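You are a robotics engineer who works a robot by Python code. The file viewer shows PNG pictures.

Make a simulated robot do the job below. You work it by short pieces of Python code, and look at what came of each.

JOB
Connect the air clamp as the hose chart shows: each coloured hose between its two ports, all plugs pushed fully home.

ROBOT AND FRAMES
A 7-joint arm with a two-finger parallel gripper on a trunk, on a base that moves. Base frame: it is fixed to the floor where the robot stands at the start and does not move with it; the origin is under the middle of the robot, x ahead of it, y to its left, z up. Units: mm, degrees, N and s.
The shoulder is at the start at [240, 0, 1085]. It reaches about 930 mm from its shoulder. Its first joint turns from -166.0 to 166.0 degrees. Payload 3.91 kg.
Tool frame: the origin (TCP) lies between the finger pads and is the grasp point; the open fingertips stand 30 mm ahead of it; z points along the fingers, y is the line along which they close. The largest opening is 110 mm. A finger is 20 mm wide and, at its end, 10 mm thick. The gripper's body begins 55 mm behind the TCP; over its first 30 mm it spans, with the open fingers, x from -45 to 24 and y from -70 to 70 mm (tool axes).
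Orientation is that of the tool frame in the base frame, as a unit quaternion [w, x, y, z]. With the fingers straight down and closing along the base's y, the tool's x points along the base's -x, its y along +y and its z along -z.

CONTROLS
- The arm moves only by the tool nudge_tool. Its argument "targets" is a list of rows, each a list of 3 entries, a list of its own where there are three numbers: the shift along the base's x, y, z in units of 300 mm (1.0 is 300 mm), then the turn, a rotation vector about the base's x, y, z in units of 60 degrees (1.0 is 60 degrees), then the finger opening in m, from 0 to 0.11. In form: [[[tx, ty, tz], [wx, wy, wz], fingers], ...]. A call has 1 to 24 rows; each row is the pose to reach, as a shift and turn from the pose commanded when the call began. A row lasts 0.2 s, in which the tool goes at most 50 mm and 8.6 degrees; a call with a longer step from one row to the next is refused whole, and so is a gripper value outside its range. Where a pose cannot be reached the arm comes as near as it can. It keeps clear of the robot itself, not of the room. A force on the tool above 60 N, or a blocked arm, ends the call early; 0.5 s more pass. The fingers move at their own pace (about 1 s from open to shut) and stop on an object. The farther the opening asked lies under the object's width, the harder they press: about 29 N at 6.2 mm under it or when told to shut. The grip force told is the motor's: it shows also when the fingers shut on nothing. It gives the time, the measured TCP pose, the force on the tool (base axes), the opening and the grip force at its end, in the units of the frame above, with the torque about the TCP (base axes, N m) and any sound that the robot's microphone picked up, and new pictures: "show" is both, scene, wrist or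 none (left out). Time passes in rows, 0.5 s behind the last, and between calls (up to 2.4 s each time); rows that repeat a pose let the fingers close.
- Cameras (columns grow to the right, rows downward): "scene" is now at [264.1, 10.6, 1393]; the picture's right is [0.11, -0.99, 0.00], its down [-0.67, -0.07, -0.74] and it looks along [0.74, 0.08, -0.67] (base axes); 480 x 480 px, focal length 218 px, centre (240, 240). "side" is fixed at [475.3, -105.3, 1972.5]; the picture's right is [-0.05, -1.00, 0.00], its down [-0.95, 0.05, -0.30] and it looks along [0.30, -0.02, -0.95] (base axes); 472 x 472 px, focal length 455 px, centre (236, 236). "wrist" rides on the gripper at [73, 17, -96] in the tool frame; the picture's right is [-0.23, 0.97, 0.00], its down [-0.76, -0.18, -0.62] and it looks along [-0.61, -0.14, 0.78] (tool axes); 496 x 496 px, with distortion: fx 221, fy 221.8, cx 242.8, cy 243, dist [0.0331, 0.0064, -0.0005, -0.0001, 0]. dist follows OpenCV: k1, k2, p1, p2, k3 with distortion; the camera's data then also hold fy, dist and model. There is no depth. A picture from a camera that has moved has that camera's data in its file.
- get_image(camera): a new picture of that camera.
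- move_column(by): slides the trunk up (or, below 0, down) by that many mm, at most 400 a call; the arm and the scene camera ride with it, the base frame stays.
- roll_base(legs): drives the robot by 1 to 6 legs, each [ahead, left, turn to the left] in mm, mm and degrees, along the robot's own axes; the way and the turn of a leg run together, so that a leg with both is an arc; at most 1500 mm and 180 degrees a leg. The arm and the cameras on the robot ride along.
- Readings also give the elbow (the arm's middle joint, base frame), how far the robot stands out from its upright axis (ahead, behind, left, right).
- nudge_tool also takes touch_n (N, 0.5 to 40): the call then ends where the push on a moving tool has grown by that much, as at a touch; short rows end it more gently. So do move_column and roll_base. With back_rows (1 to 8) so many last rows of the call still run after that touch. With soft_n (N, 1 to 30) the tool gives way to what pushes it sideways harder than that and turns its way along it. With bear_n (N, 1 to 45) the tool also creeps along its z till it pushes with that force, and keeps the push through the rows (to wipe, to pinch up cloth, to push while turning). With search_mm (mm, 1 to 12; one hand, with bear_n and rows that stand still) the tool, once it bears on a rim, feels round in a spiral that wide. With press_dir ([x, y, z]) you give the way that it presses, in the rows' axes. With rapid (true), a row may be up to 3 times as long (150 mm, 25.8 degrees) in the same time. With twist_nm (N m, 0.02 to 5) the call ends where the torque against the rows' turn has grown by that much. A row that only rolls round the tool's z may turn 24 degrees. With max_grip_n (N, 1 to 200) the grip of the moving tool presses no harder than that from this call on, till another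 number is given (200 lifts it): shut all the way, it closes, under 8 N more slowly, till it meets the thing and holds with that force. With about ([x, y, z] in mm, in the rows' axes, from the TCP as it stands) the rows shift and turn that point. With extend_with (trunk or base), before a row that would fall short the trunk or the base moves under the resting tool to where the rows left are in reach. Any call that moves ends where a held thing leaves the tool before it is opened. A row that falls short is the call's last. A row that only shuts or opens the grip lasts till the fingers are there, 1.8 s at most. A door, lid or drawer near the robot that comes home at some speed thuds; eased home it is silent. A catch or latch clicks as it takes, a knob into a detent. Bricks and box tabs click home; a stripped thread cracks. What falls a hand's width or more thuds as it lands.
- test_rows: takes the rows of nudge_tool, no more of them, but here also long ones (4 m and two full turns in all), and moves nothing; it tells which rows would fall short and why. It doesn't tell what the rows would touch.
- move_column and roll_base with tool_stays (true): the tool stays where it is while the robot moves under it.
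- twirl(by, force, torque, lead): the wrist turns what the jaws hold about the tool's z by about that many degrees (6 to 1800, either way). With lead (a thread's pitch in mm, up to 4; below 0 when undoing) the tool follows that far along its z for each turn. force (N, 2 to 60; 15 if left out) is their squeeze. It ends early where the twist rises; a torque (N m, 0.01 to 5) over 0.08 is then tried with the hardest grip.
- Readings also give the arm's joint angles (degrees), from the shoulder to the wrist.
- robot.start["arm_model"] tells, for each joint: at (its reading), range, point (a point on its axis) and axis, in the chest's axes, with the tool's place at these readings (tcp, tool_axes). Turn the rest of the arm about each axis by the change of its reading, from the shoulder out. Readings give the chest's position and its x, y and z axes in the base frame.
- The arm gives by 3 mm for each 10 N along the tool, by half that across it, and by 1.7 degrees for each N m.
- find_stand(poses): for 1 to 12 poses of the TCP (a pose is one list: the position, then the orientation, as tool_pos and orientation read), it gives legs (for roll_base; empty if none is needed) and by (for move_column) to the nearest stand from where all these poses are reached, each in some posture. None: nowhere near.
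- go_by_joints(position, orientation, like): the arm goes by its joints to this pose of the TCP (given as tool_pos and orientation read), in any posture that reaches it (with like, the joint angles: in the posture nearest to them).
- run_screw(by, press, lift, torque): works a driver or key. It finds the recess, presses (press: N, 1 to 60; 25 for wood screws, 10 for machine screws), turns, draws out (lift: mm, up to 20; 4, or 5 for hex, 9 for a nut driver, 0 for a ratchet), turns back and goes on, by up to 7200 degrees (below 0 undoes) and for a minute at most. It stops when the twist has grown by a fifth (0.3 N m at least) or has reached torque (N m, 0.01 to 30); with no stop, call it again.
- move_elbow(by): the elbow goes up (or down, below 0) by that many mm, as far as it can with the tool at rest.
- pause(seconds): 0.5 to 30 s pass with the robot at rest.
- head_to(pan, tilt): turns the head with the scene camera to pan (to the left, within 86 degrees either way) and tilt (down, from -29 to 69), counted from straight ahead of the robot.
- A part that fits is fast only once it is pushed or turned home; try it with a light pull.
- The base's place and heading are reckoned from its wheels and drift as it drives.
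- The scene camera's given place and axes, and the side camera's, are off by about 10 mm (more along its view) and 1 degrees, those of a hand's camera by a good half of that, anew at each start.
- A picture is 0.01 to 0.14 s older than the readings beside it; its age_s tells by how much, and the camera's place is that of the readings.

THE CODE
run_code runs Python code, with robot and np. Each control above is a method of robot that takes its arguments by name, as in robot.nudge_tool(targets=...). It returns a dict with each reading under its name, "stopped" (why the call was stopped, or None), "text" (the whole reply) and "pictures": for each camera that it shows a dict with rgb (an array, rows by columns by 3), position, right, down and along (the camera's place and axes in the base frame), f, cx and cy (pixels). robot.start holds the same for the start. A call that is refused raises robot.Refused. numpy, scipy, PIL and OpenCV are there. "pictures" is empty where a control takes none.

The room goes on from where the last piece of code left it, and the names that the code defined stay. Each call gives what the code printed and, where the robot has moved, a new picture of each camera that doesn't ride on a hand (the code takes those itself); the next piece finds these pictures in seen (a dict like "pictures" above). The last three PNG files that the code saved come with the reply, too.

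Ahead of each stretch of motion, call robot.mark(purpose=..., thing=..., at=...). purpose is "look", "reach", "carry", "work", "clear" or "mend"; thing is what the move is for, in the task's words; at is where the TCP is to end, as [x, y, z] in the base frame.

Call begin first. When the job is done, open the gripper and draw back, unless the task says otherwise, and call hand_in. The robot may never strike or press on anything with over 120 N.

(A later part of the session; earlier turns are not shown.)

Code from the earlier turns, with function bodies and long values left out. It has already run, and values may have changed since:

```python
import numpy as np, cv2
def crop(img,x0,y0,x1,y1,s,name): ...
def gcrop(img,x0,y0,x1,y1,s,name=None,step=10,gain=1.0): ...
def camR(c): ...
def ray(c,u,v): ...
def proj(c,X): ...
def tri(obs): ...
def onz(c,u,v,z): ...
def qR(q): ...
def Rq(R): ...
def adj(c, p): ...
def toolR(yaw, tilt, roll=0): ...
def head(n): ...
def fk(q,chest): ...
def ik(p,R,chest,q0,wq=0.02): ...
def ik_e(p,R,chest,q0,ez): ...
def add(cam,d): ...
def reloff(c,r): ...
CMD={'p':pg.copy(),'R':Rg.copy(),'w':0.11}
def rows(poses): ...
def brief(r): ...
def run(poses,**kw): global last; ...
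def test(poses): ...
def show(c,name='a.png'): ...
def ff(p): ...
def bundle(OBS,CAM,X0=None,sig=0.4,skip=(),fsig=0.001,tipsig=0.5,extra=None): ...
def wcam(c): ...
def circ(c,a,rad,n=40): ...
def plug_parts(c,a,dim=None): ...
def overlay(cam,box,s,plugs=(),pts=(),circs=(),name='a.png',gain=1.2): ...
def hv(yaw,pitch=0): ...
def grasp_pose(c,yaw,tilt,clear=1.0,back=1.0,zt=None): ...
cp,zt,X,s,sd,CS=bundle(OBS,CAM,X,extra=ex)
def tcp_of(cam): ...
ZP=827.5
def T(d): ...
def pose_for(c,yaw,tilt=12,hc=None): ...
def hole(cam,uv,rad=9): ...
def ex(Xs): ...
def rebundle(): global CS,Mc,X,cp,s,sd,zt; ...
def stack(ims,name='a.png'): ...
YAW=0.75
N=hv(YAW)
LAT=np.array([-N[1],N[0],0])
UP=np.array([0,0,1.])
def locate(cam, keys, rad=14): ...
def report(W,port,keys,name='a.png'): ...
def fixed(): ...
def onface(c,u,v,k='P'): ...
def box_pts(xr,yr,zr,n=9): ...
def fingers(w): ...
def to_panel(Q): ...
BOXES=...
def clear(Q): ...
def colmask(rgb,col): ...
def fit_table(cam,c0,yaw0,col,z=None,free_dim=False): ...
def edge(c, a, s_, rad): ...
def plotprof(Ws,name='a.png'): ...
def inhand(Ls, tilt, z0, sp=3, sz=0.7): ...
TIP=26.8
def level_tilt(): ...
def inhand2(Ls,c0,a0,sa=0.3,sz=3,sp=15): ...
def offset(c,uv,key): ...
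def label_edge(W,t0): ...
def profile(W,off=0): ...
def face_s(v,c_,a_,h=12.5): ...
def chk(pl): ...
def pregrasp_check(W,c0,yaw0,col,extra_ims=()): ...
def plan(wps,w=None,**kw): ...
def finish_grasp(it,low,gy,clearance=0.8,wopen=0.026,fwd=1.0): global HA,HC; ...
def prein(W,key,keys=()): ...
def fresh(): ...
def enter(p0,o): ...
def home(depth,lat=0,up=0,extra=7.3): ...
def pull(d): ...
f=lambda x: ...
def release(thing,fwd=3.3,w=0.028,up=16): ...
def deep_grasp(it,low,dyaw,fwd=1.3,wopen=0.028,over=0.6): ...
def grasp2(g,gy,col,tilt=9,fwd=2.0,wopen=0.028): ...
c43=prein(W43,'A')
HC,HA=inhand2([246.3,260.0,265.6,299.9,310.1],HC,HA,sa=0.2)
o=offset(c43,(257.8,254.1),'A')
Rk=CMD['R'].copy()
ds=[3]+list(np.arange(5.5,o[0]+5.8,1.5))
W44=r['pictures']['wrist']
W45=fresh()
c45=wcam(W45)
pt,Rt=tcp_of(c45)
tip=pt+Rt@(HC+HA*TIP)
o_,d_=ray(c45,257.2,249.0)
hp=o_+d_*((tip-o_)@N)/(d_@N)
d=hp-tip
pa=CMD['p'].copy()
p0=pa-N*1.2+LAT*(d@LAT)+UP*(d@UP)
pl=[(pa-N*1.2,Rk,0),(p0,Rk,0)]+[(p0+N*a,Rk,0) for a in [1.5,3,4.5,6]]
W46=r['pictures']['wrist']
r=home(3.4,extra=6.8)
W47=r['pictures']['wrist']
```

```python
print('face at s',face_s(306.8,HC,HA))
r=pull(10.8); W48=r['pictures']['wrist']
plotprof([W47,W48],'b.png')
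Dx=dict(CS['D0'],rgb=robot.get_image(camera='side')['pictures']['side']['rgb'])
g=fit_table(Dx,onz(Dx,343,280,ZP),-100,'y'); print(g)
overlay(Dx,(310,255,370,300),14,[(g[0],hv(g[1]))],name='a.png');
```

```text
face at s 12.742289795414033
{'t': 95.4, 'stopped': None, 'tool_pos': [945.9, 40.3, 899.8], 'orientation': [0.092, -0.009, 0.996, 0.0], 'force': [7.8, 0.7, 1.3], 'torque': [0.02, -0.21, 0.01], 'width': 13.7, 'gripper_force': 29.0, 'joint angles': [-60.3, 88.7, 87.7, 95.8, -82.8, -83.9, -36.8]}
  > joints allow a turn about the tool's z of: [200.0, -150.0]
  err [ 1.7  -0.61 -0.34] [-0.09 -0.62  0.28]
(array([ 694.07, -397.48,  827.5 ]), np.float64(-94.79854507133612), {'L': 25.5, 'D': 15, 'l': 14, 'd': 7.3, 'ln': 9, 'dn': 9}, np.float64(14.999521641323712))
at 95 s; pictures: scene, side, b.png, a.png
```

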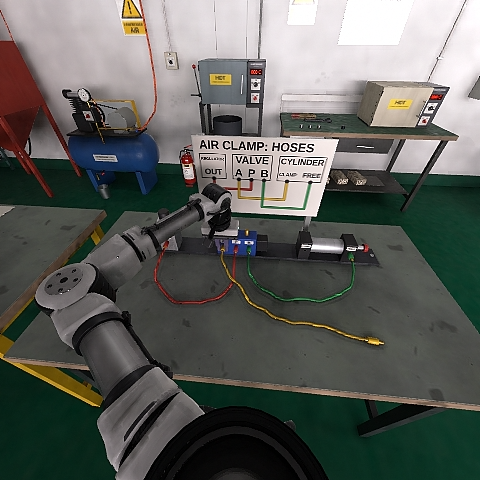

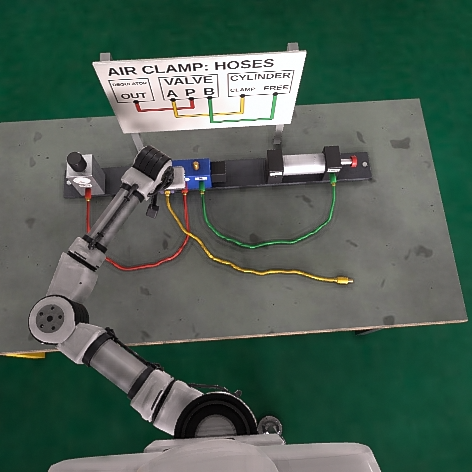

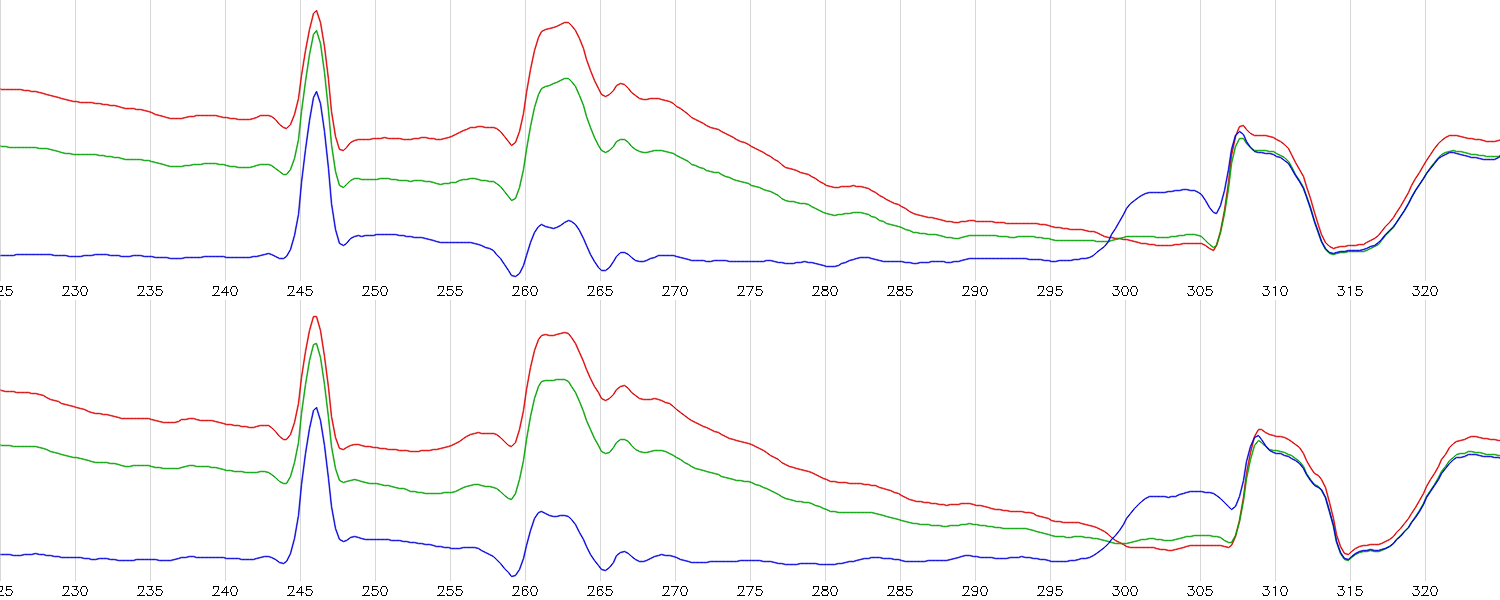

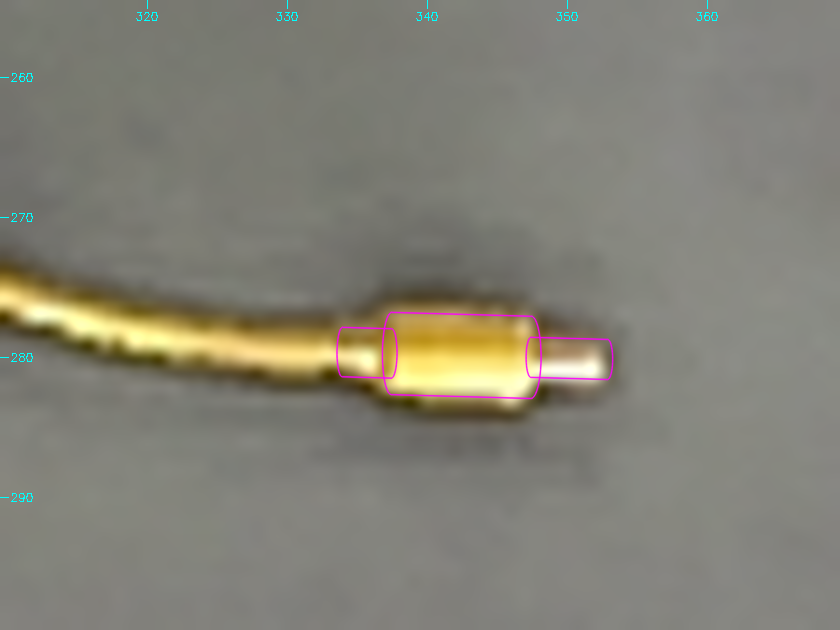

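```python
BOXES['plugA']=((-110,0),(34,50),(840,882.5))
yb,yy=g[0],g[1]
pG,RG=grasp_pose(yb,yy,9,clear=0.5,back=2)
r=release('yellow hose plug at valve port A',fwd=4.5,up=18); W49=r['pictures']['wrist']
pl=plan([(CMD['p']+[-16,-8,22],toolR(-4,10),0.04),(np.array([800,-190,945.]),toolR(-52,10),0.04),(pG-RG[:,2]*40,RG,0.04)],vmax=42); chk(pl); test(pl+plan([(pG,RG,0.04)])[-1:])
robot.mark(purpose='reach',thing='yellow hose, right plug',at=pG.tolist())
r=run(pl,show='wrist'); W50=r['pictures']['wrist']
im0=overlay(wcam(W49),(90,150,300,290),5,[(X[k]-N*12.75,N) for k in 'APB'],name=None,gain=1.3)
g,gy,it,low=pregrasp_check(W50,yb,yy,'y',[im0])
```

```text
{'t': 97.1, 'stopped': None, 'tool_pos': [940.7, 40.7, 917.0], 'orientation': [0.085, -0.009, 0.996, 0.0], 'force': [0.6, -0.4, 0.0], 'torque': [-0.03, -0.06, 0.0], 'width': 28.5, 'gripper_force': 0.1, 'joint angles': [-60.4, 90.1, 86.7, 96.0, -84.7, -85.3, -36.8]}
  > joints allow a turn about the tool's z of: [210.0, -140.0]
  err [-2.89 -0.2  -0.87] [-0.09  0.18  0.28]
[933.  36. 936.] body {} fing {'valve': 16.0, 'plugP': 22.0, 'plugA': 23.0} cam {}
[912.  19. 941.] body {} fing {} cam {}
[892.  -7. 943.] body {} fing {} cam {}
[874. -39. 944.] body {} fing {} cam {}
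[856. -74. 944.] body {} fing {} cam {}
[ 839. -110.  945.] body {} fing {} cam {}
[ 823. -145.  945.] body {} fing {} cam {}
[ 806. -180.  945.] body {} fing {} cam {}
[ 788. -212.  944.] body {} fing {} cam {}
[ 770. -244.  939.] body {} fing {} cam {}
[ 753. -276.  932.] body {} fing {} cam {}
[ 736. -308.  922.] body {} fing {} cam {}
[ 719. -340.  910.] body {} fing {} cam {}
[ 702. -371.  897.] body {} fing {} cam {}
[ 695. -385.  891.] body {} fing {} cam {}
16 every row is in reach
{'t': 100.5, 'stopped': None, 'tool_pos': [694.0, -388.1, 890.2], 'orientation': [0.052, 0.734, 0.675, -0.057], 'force': [-0.8, 0.4, -0.5], 'torque': [0.04, 0.01, 0.0], 'width': 39.6, 'gripper_force': 0.0, 'joint angles': [-17.8, 88.6, 89.3, 119.9, -88.0, -82.5, -7.3]}
  > joints allow a turn about the tool's z of: [180.0, -160.0]
  err [-1.08 -2.66 -0.96] [0.15 0.02 0.  ]
plug [ 694.52 -395.63  827.5 ] -95.3 cost 67.7 tracking [-1.63 -2.27 -1.8 ] [-1.08 -2.66 -0.96]
plug in tool [ 1.76  1.6  62.33] lowest corner 38.2 hand yaw -94.9
at 101 s; pictures: scene, side, a.png
```

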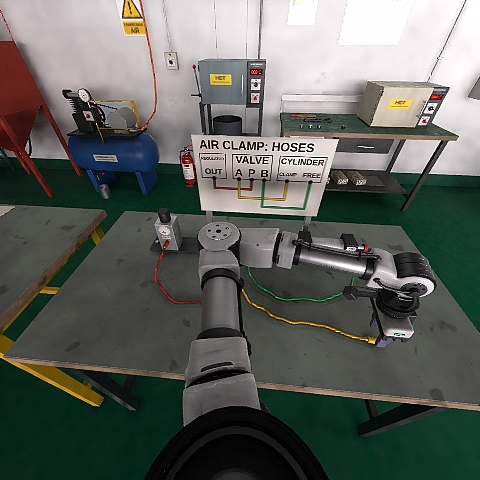

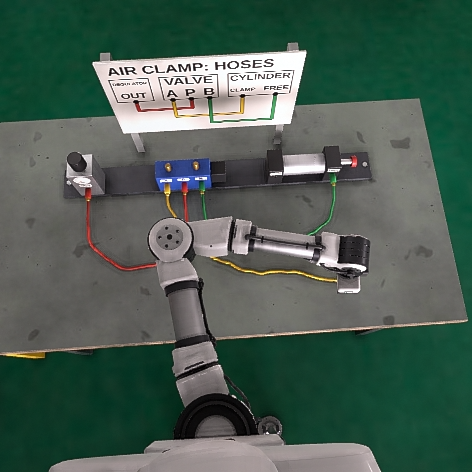

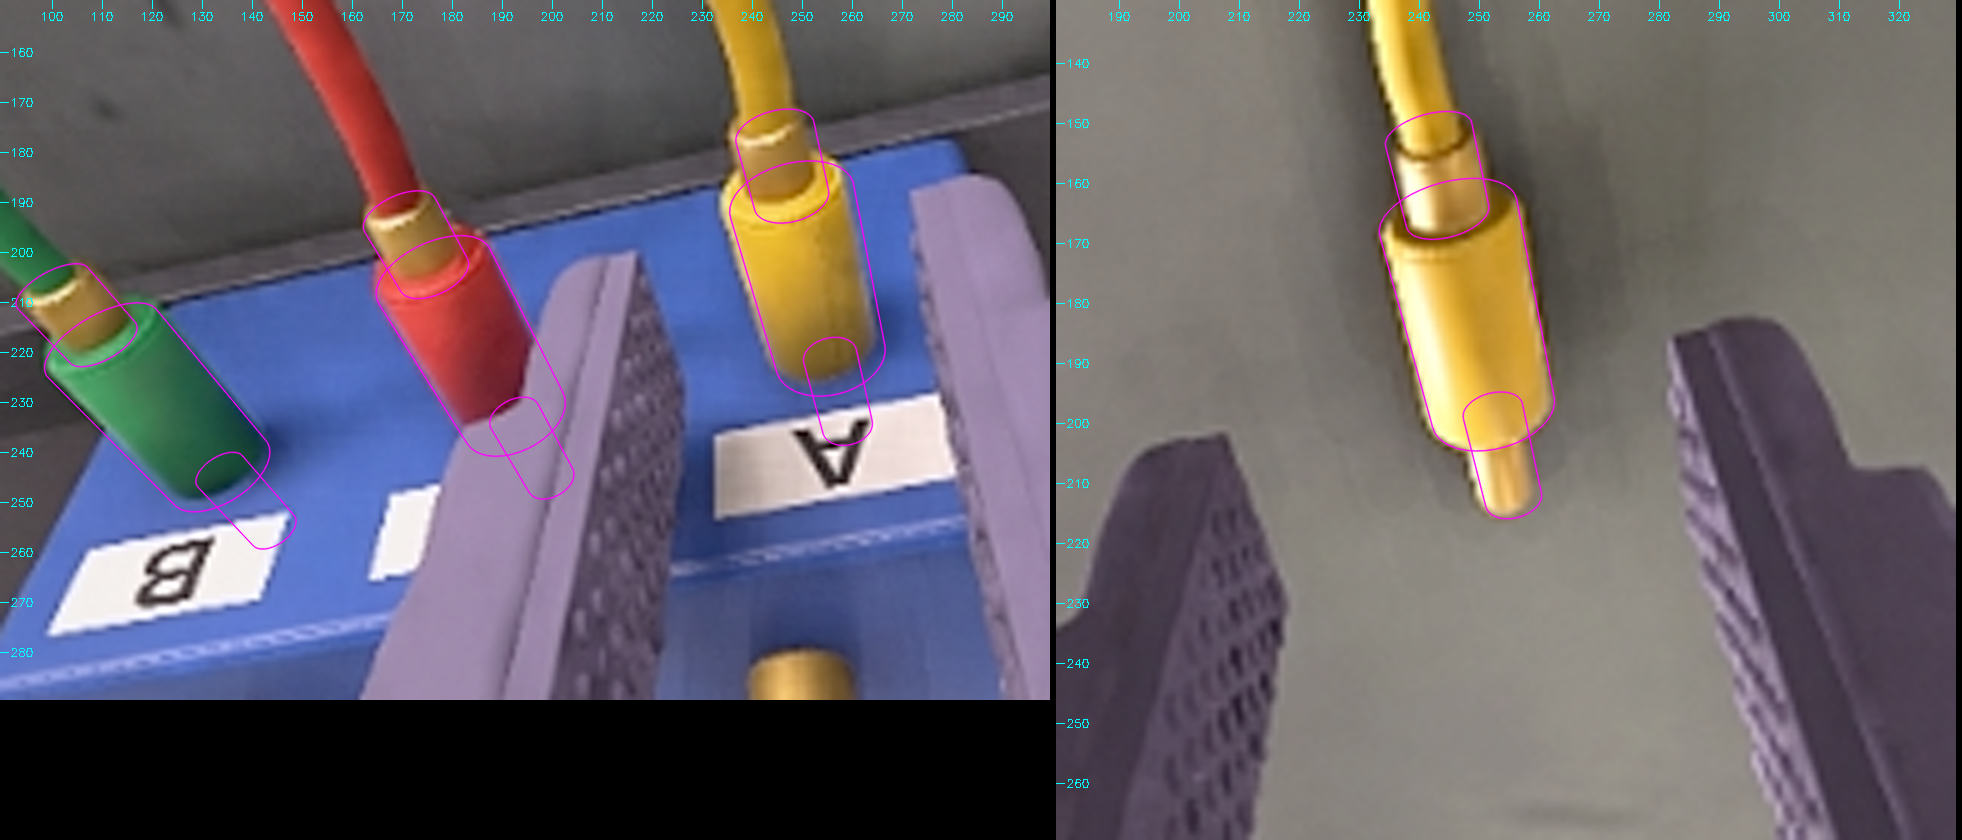

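```python
W51,z0=grasp2(g,gy,'y')
```

```text
{'t': 101.5, 'stopped': None, 'tool_pos': [692.9, -389.4, 861.5], 'orientation': [0.052, 0.738, 0.67, -0.058], 'force': [-0.5, -0.5, -0.6], 'torque': [-0.02, -0.01, -0.01], 'width': 27.6, 'gripper_force': 0.0, 'joint angles': [-17.6, 87.1, 92.8, 119.6, -85.0, -80.1, -6.9]}
  > joints allow a turn about the tool's z of: [180.0, -170.0]
  err [-2.29 -0.98  0.06] [ 0.07  0.05 -0.23]
plug [ 694.37 -395.28  827.5 ] -95.5 cost 48.9 tracking [-2.72 -0.57 -1.63] [-2.29 -0.98  0.06]
plug in tool [-1.06  2.44 32.86] lowest corner 8.7 hand yaw -95.5
{'t': 102.4, 'stopped': None, 'tool_pos': [695.1, -389.1, 853.7], 'orientation': [0.053, 0.737, 0.671, -0.057], 'force': [0.0, -0.1, -0.8], 'torque': [-0.03, 0.02, 0.0], 'width': 27.6, 'gripper_force': 0.1, 'joint angles': [-17.7, 86.6, 93.5, 119.1, -84.3, -79.7, -6.4]}
  > joints allow a turn about the tool's z of: [170.0, -170.0]
  err [-2.49 -0.14  0.33] [ 0.06 -0.1  -0.06]
{'t': 103.4, 'stopped': None, 'tool_pos': [695.1, -389.0, 853.7], 'orientation': [0.053, 0.737, 0.671, -0.057], 'force': [-0.1, 0.5, -0.1], 'torque': [-0.02, -0.02, 0.03], 'width': 13.9, 'gripper_force': 29.0, 'joint angles': [-17.7, 86.6, 93.5, 119.1, -84.3, -79.7, -6.4]}
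  > mean force: [-0.13, 0.05, 0.07]
  > joints allow a turn about the tool's z of: [170.0, -170.0]
  err [-2.49 -0.04  0.33] [ 0.06 -0.1  -0.06]
z0 camera 26.239215326381036 planned 24.521289162751238
at 103 s; pictures: scene, side, a.png, b.png, c.png
```

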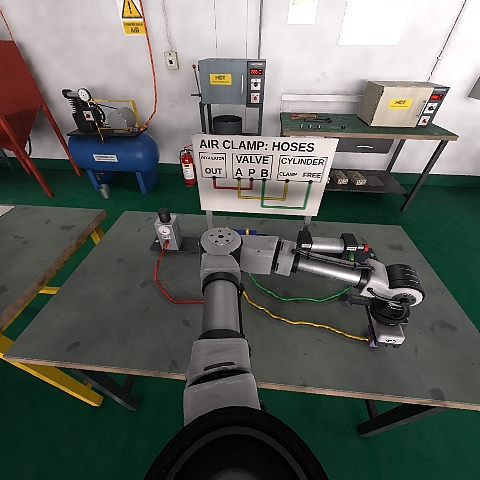

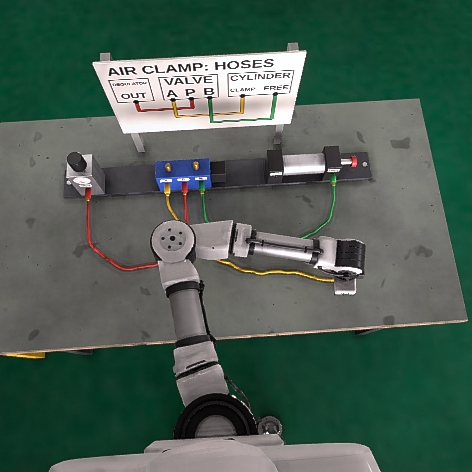

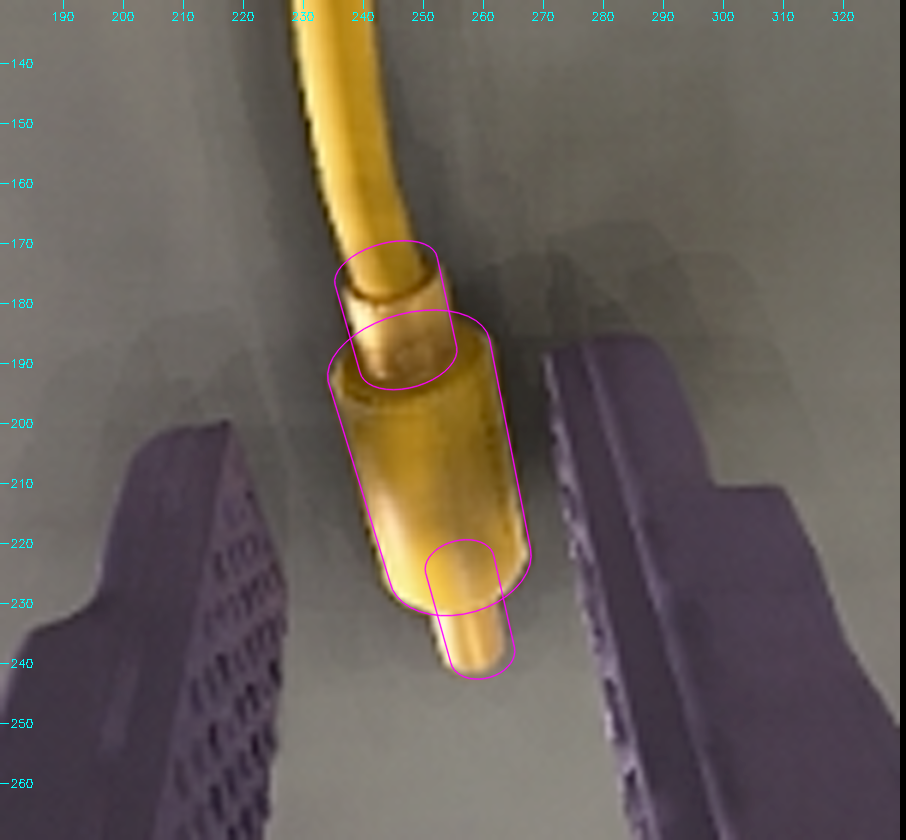

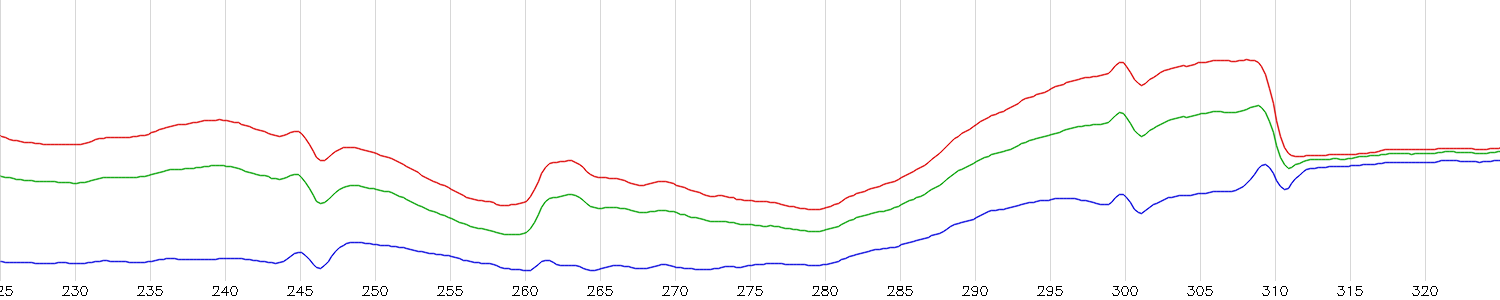

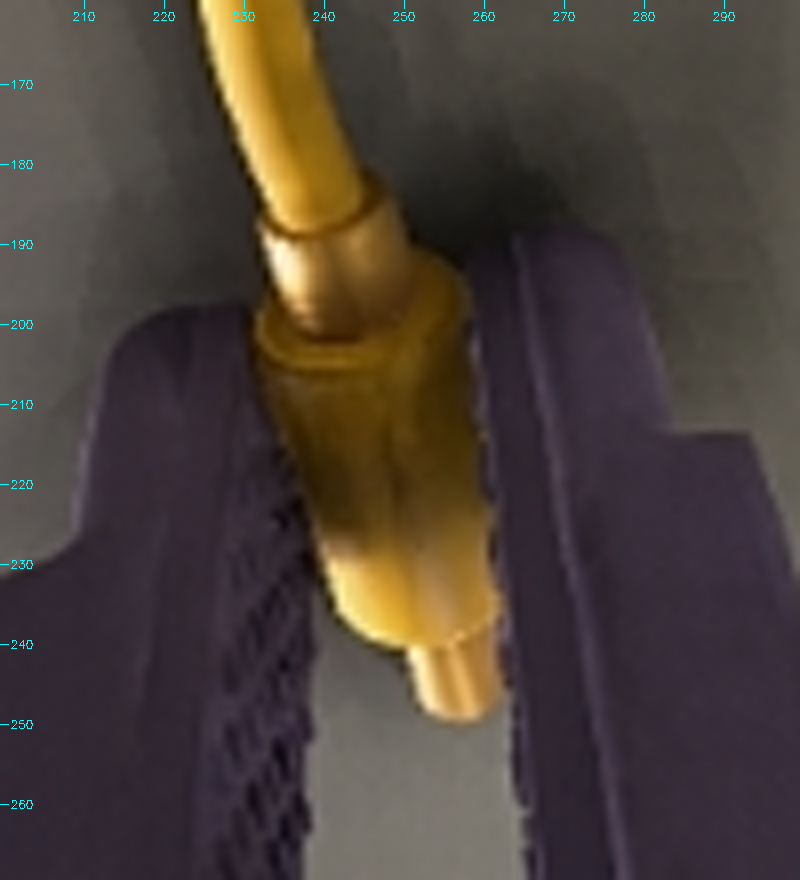

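```python
HC,HA=inhand([247.3,260.5,None,300.1,310.0],9,z0+0.3,sp=1); tl=level_tilt(); print(HC,HA,tl)
w1=pose_for([704,-384,866],-90,tl); w2=pose_for([770,-325,912],-54,tl); w3=pose_for([866,-260,902],-13,tl); w4=pose_for(X['CL']-N*56+[0,-2,3],-1,tl); w5=pose_for(X['CL']-N*(TIP+8),YAW,tl)
pl=plan([(*w1,0),(*w2,0),(*w3,0),(*w4,0),(*w5,0)],vmax=34); chk(pl); test(pl)
robot.mark(purpose='carry',thing='yellow hose plug to cylinder port CLAMP',at=pose_for(X['CL']-N*13,YAW,tl)[0].tolist())
r=run(pl,show='wrist'); W52=r['pictures']['wrist']
c52=prein(W52,'CL'); plotprof([W51,W52],'b.png')
```

```text
along,up,pitch [ 2.24  0.17 -0.83] res [ 0.01  0.13 -0.51  0.37  0.07 -0.25] sd [0.55 0.62 0.5 ]
[-2.24  0.   25.87] [-0.99  0.    0.17] 9.832546994694848
[ 700. -384.  871.] body {} fing {} cam {}
[ 707. -374.  897.] body {} fing {} cam {}
[ 717. -362.  911.] body {} fing {} cam {}
[ 729. -350.  923.] body {} fing {} cam {}
[ 743. -338.  932.] body {} fing {} cam {}
[ 758. -326.  936.] body {} fing {} cam {}
[ 773. -314.  937.] body {} fing {} cam {}
[ 787. -303.  936.] body {} fing {} cam {}
[ 802. -291.  935.] body {} fing {} cam {}
[ 819. -280.  933.] body {} fing {} cam {}
[ 837. -269.  931.] body {} fing {} cam {}
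[ 857. -259.  927.] body {} fing {} cam {}
[ 883. -251.  914.] body {} fing {} cam {}
[ 913. -245.  901.] body {} fing {} cam {}
[ 928. -243.  900.] body {} fing {} cam {}
15 every row is in reach
{'t': 106.9, 'stopped': None, 'tool_pos': [925.5, -242.9, 900.0], 'orientation': [0.088, -0.007, 0.996, 0.0], 'force': [-0.2, 0.5, -0.3], 'torque': [0.0, -0.01, -0.02], 'width': 13.9, 'gripper_force': 28.8, 'joint angles': [-29.6, 91.0, 90.2, 96.1, -81.8, -85.8, -67.7]}
  > joints allow a turn about the tool's z of: [240.0, -110.0]
  err [-2.08  0.49  0.34] [-0.07 -0.27  0.05]
tracking [-2.09 -0.04  0.06] predicted hole px [259.74 255.72]
predicted port - tip [10.02  0.04 -0.15]
at 107 s; pictures: scene, side, a.png, b.png
```

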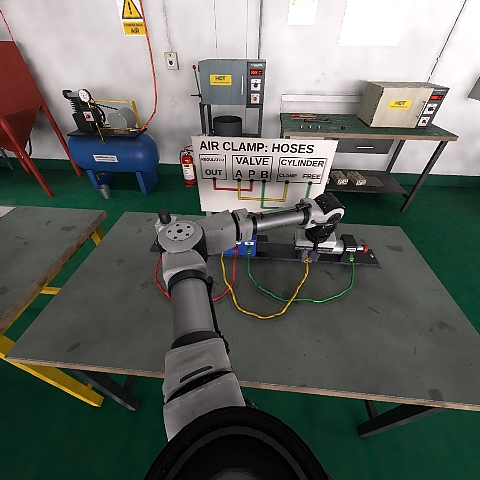

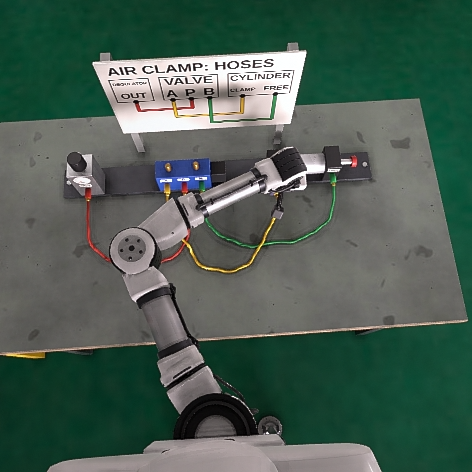

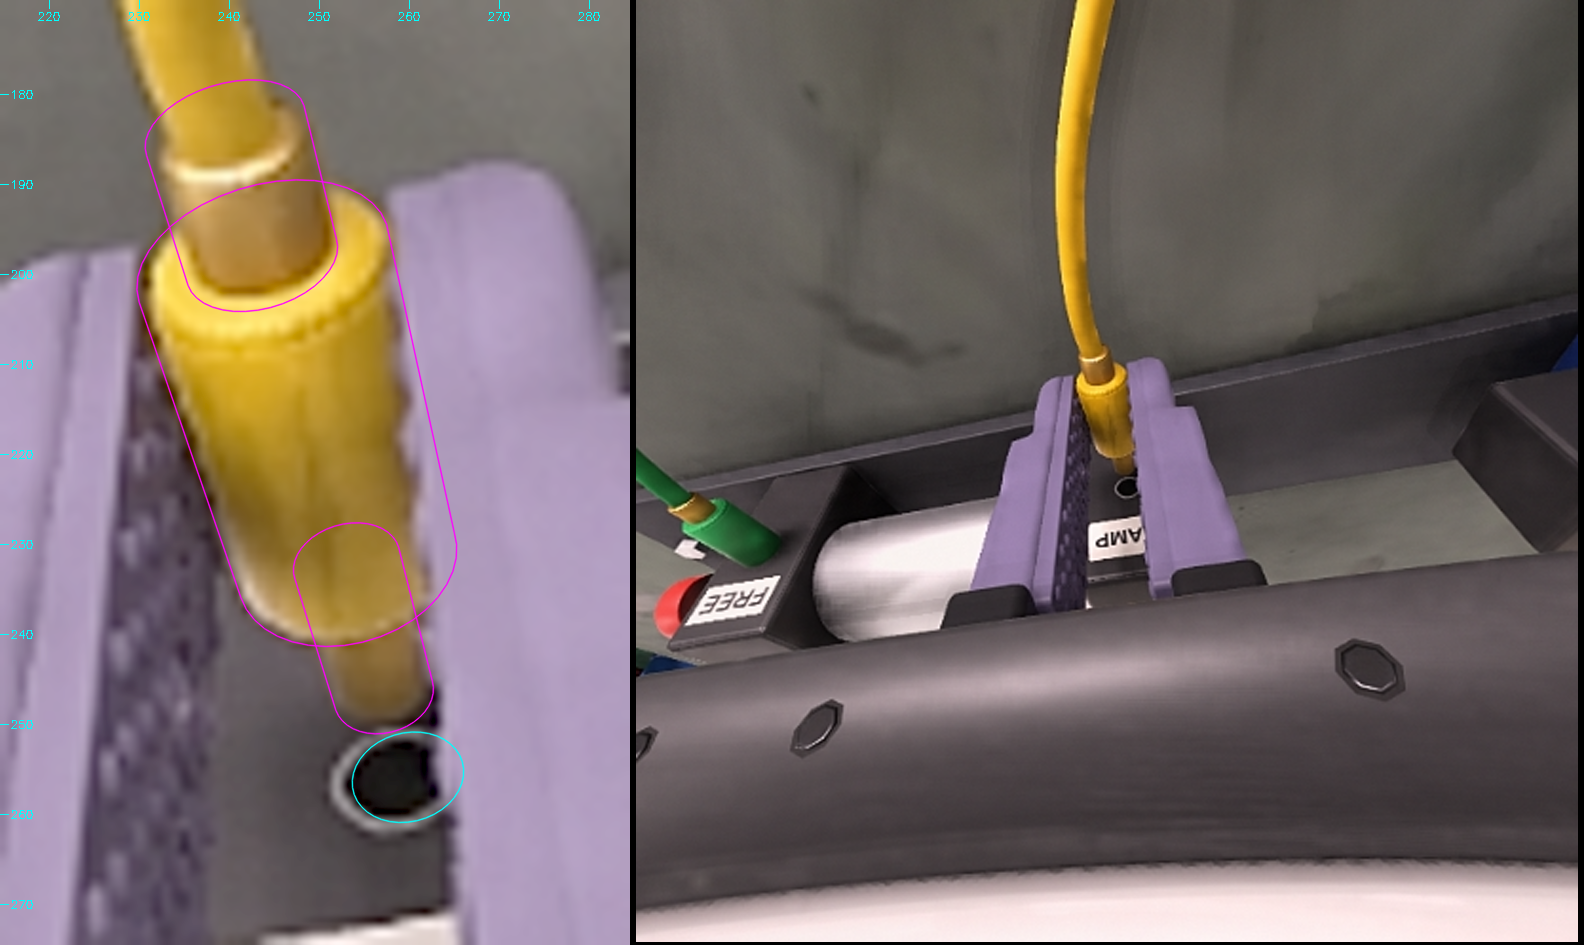

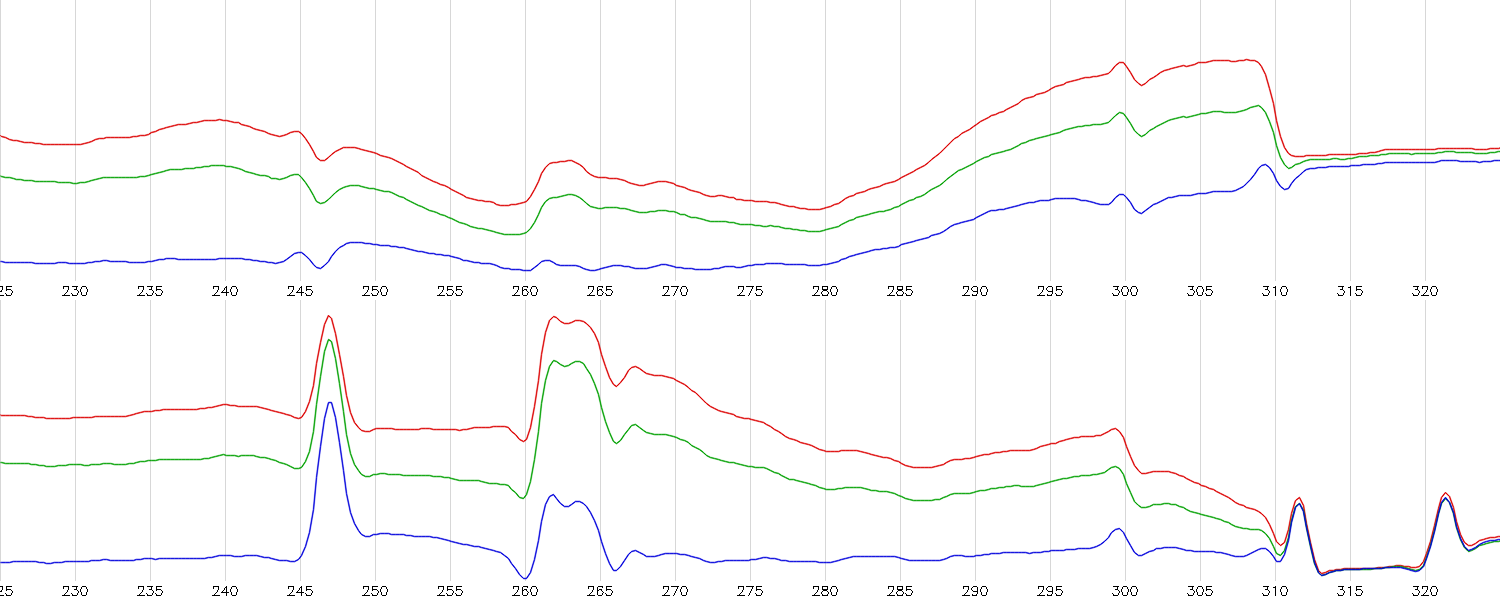

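```python
HC,HA=inhand2([247.0,260.5,266.1,300.1,310.0],HC,HA,sa=0.2); print(HC,HA,level_tilt())
o=offset(c52,(258.0,256.1),'CL')
Rk=CMD['R'].copy(); p0=CMD['p']+LAT*o[1]+UP*(o[2]+0.6)
robot.mark(purpose='work',thing='yellow hose plug into cylinder port CLAMP',at=(p0+N*(o[0]+14)).tolist())
ds=[3]+list(np.arange(6,o[0]+5.8,1.5))
r=run([(p0+N*d,Rk,0) for d in ds],touch_n=8,show='wrist'); W53=r['pictures']['wrist']; print('commanded depth',ds[-1]-o[0])
c53=prein(W53,'CL')
```

```text
along,up,pitch [-0.05 -0.01  0.09] res [ 0.17  0.02  0.04 -0.56  0.36 -0.07 -0.    0.  ] sd [0.2  0.25 0.36]
[-2.19  0.   25.86] [-0.99  0.    0.17] 9.747468191984929
port [ 969.02 -244.07  874.62] port - tip (along,lat,up) [10.07 -1.19 -0.12] axis yaw,pitch [0.73 0.24]
{'t': 108.7, 'stopped': None, 'tool_pos': [940.1, -244.8, 902.2], 'orientation': [0.085, -0.005, 0.996, 0.001], 'force': [-4.6, 0.3, 0.1], 'torque': [0.02, 0.13, 0.0], 'width': 13.9, 'gripper_force': 29.0, 'joint angles': [-28.3, 90.8, 89.8, 92.7, -82.0, -86.1, -65.5]}
  > joints allow a turn about the tool's z of: [230.0, -120.0]
  err [-2.5  -0.42  2.06] [ 0.06  0.08 -0.17]
commanded depth 4.934312728690843
tracking [-3.43  0.59 -0.57] predicted hole px [257.06 243.18]
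predicted port - tip [-3.45  0.6   0.17]
at 109 s; pictures: scene, side, a.png
```

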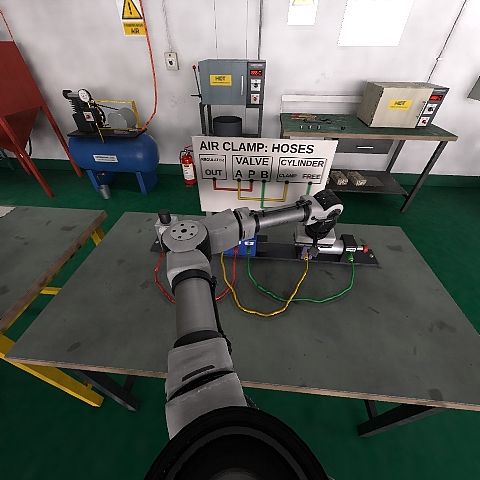

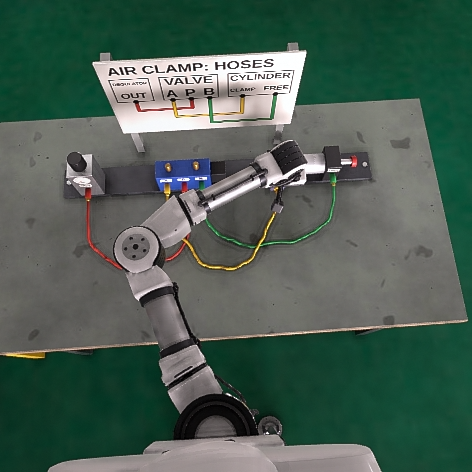

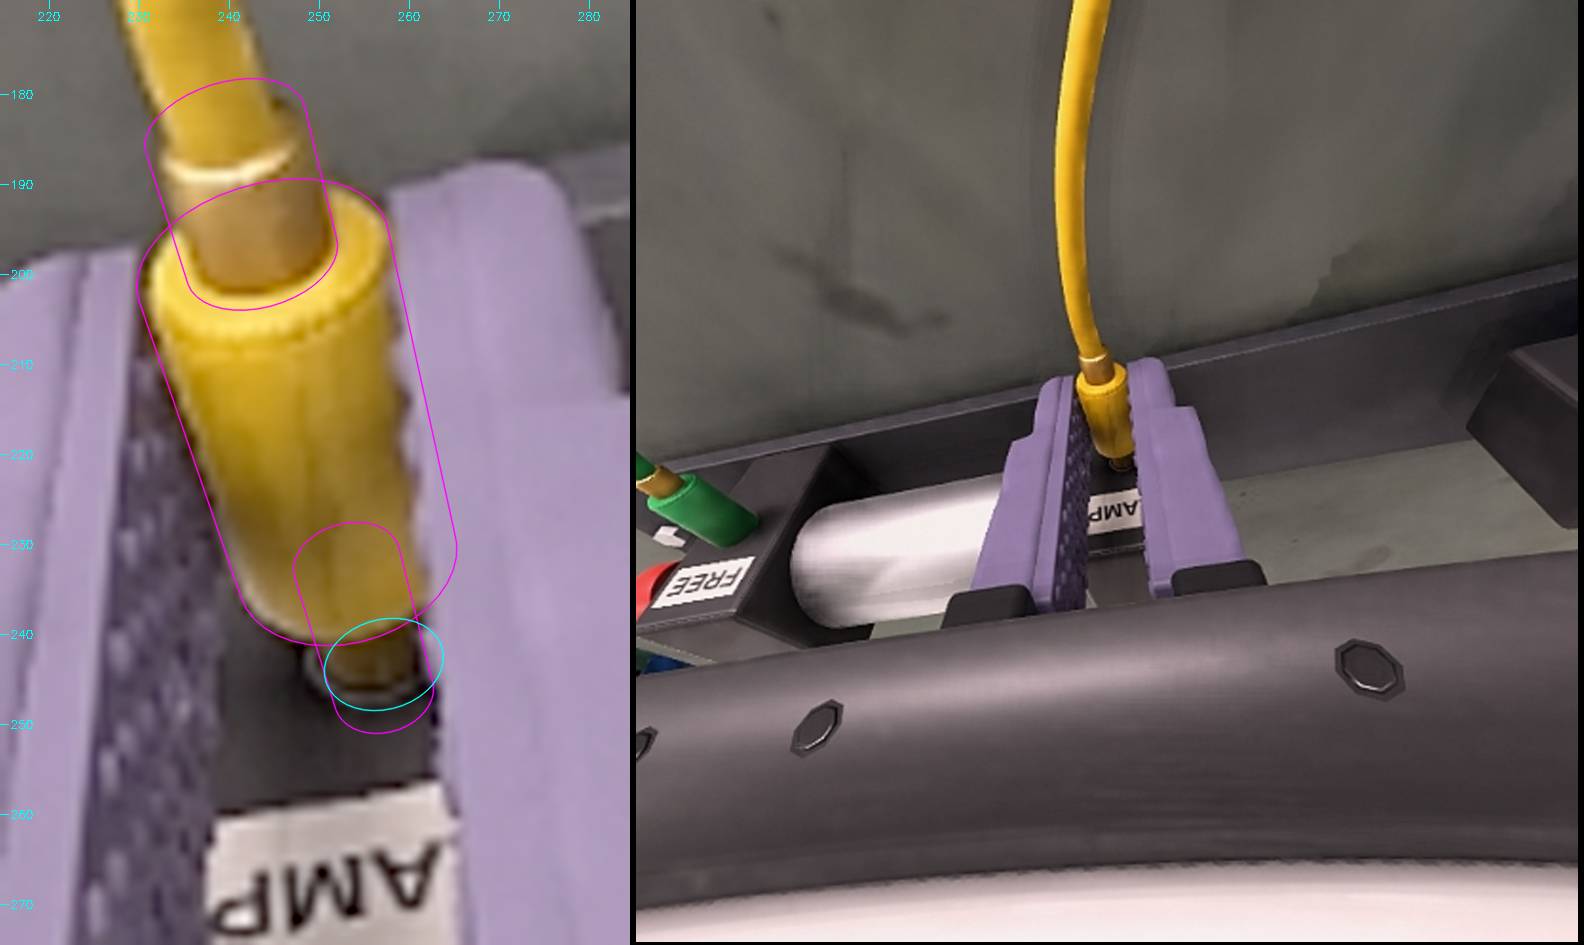

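```python
r=home(3.8,extra=6.6); W54=r['pictures']['wrist']; R54=r
c54=prein(W54,'CL'); plotprof([W53,W54],'b.png')
```

```text
{'t': 110.9, 'stopped': None, 'tool_pos': [949.0, -242.8, 901.3], 'orientation': [0.075, -0.005, 0.997, 0.002], 'force': [-23.8, 3.8, 0.9], 'torque': [0.08, 0.53, 0.14], 'width': 13.9, 'gripper_force': 29.1, 'joint angles': [-26.8, 90.5, 89.6, 89.0, -82.8, -86.8, -63.1]}
  > joints allow a turn about the tool's z of: [230.0, -110.0]
  > heard: snap
  err [-10.4    1.36   1.16] [ 0.17  1.23 -0.16]
tracking [-11.19   0.17   1.91] predicted hole px [254.63 231.71]
predicted port - tip [-12.01   0.83  -1.68]
at 111 s; pictures: scene, side, a.png, b.png
```

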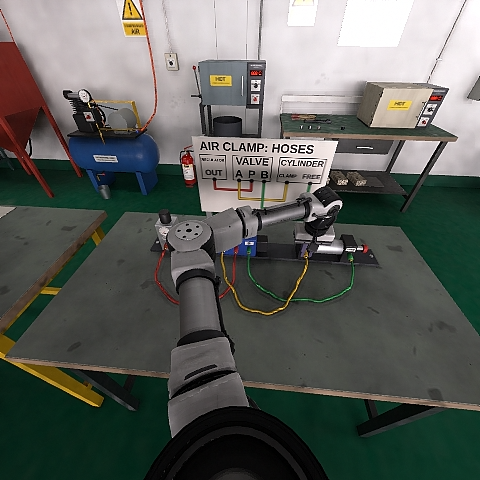

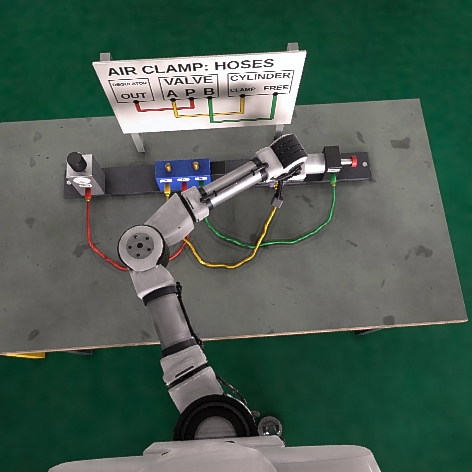

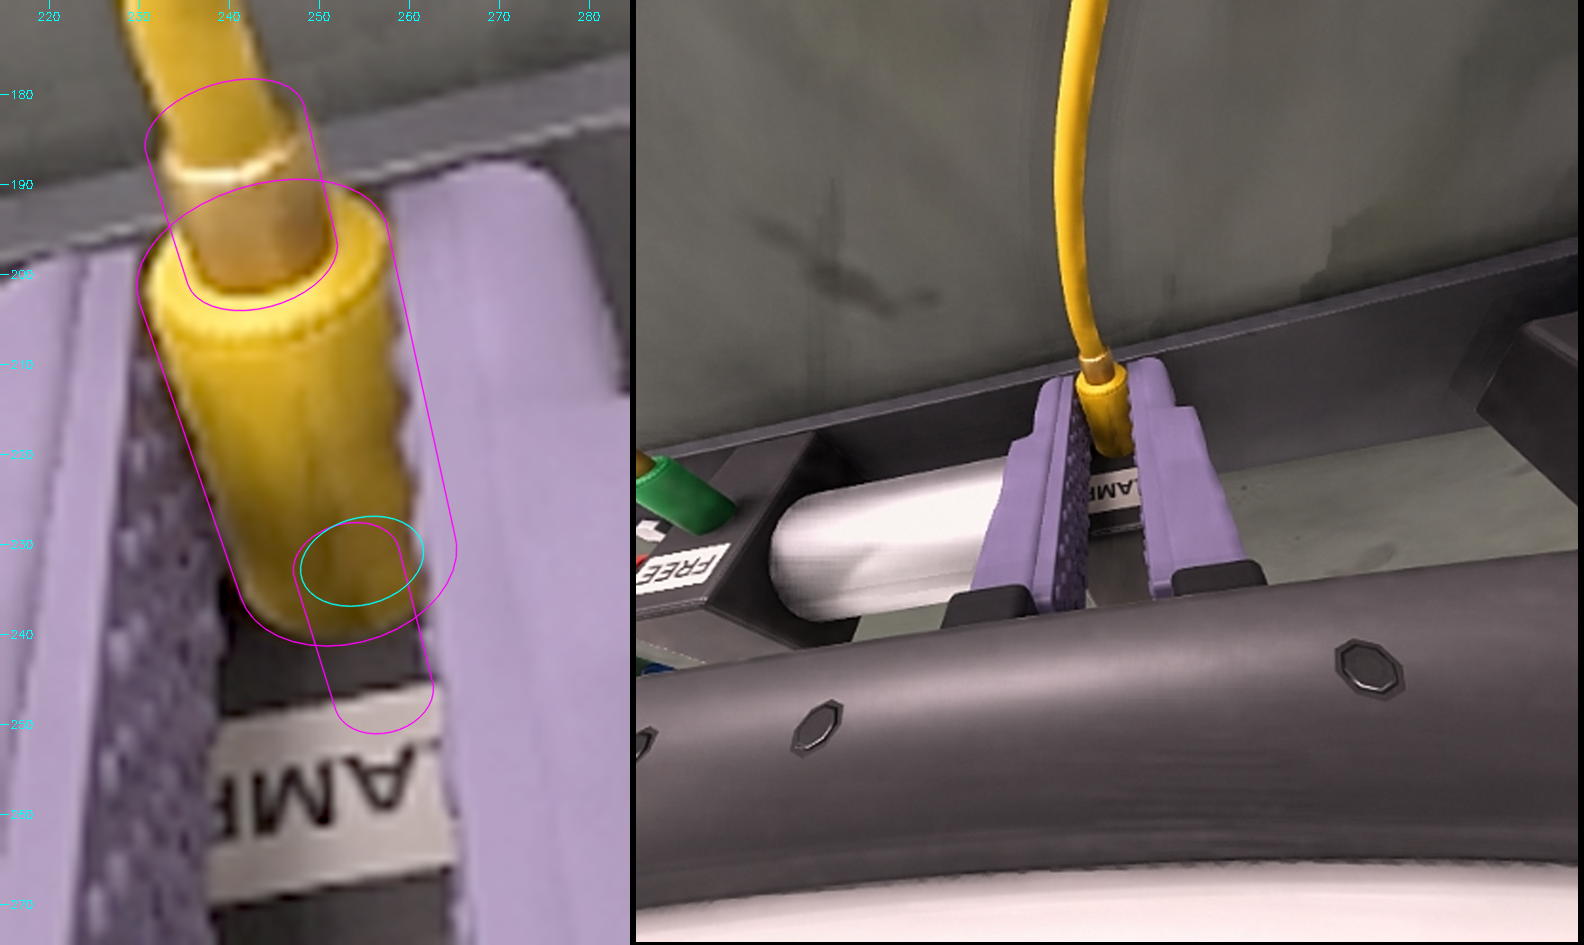

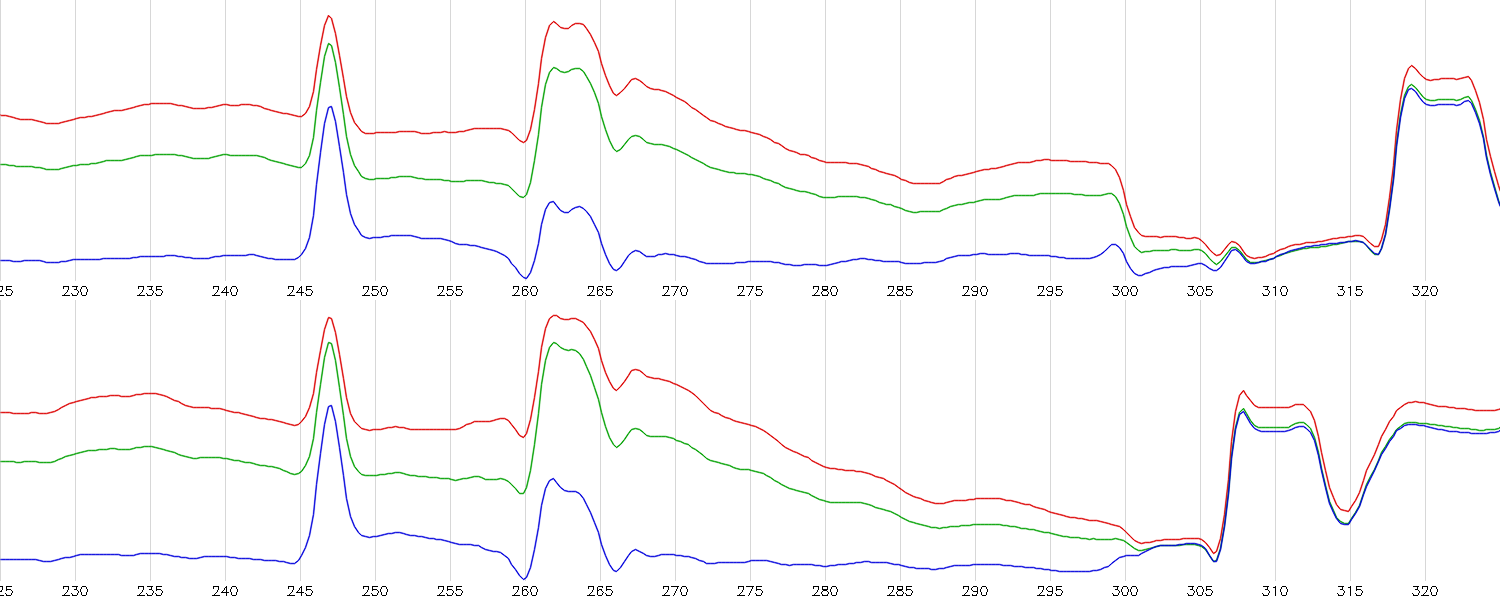

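```python
print('face at s',face_s(306.85,HC,HA))
r=pull(10.3); W55=r['pictures']['wrist']
plotprof([W54,W55],'b.png')
```

```text
face at s 12.654033184253274
{'t': 111.7, 'stopped': None, 'tool_pos': [948.5, -242.6, 900.8], 'orientation': [0.084, -0.005, 0.996, -0.001], 'force': [-1.3, -0.2, -1.5], 'torque': [-0.02, 0.19, -0.03], 'width': 13.9, 'gripper_force': 29.1, 'joint angles': [-27.6, 92.0, 90.3, 90.6, -83.3, -85.3, -64.2]}
  > joints allow a turn about the tool's z of: [230.0, -110.0]
  err [-0.6   1.69  0.66] [-0.16  0.19 -0.19]
at 112 s; pictures: scene, side, b.png
```

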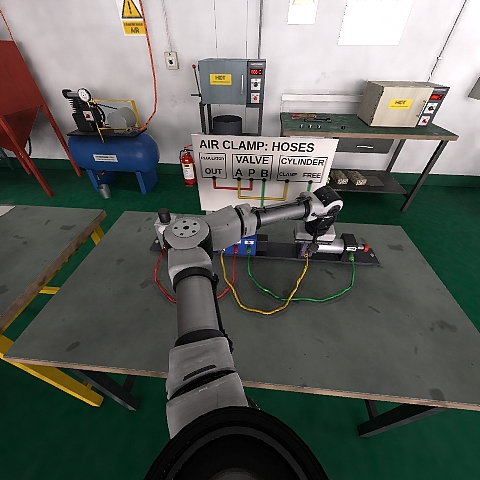

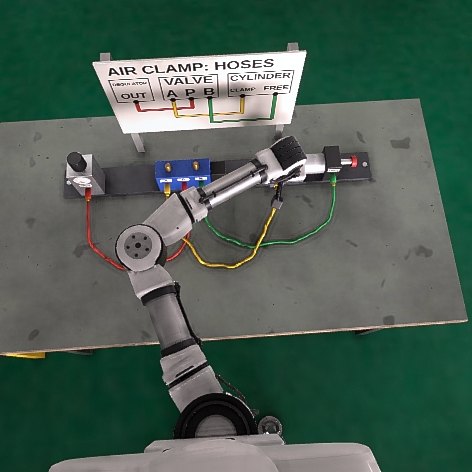

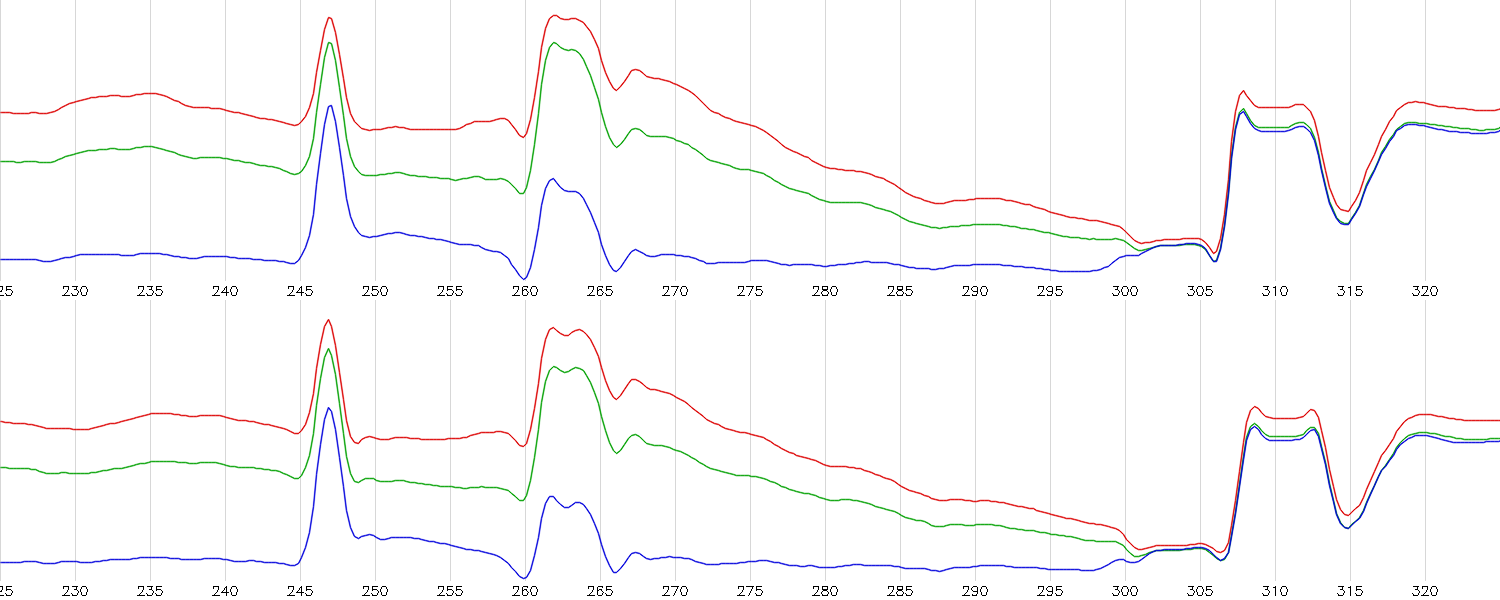

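```python
r=run([(CMD['p']-N*2.5,Rk,0)],show='wrist'); W56=r['pictures']['wrist']
plotprof([W54,W55,W56],'b.png')
```

```text
{'t': 112.2, 'stopped': None, 'tool_pos': [949.7, -244.3, 901.0], 'orientation': [0.09, -0.005, 0.996, -0.001], 'force': [7.7, -1.1, -1.7], 'torque': [0.0, -0.14, -0.02], 'width': 13.9, 'gripper_force': 28.9, 'joint angles': [-27.8, 91.9, 90.4, 91.3, -82.6, -85.0, -64.7]}
  > joints allow a turn about the tool's z of: [230.0, -110.0]
  err [3.1  0.03 0.86] [-0.16 -0.5  -0.19]
at 112 s; pictures: scene, side, b.png
```

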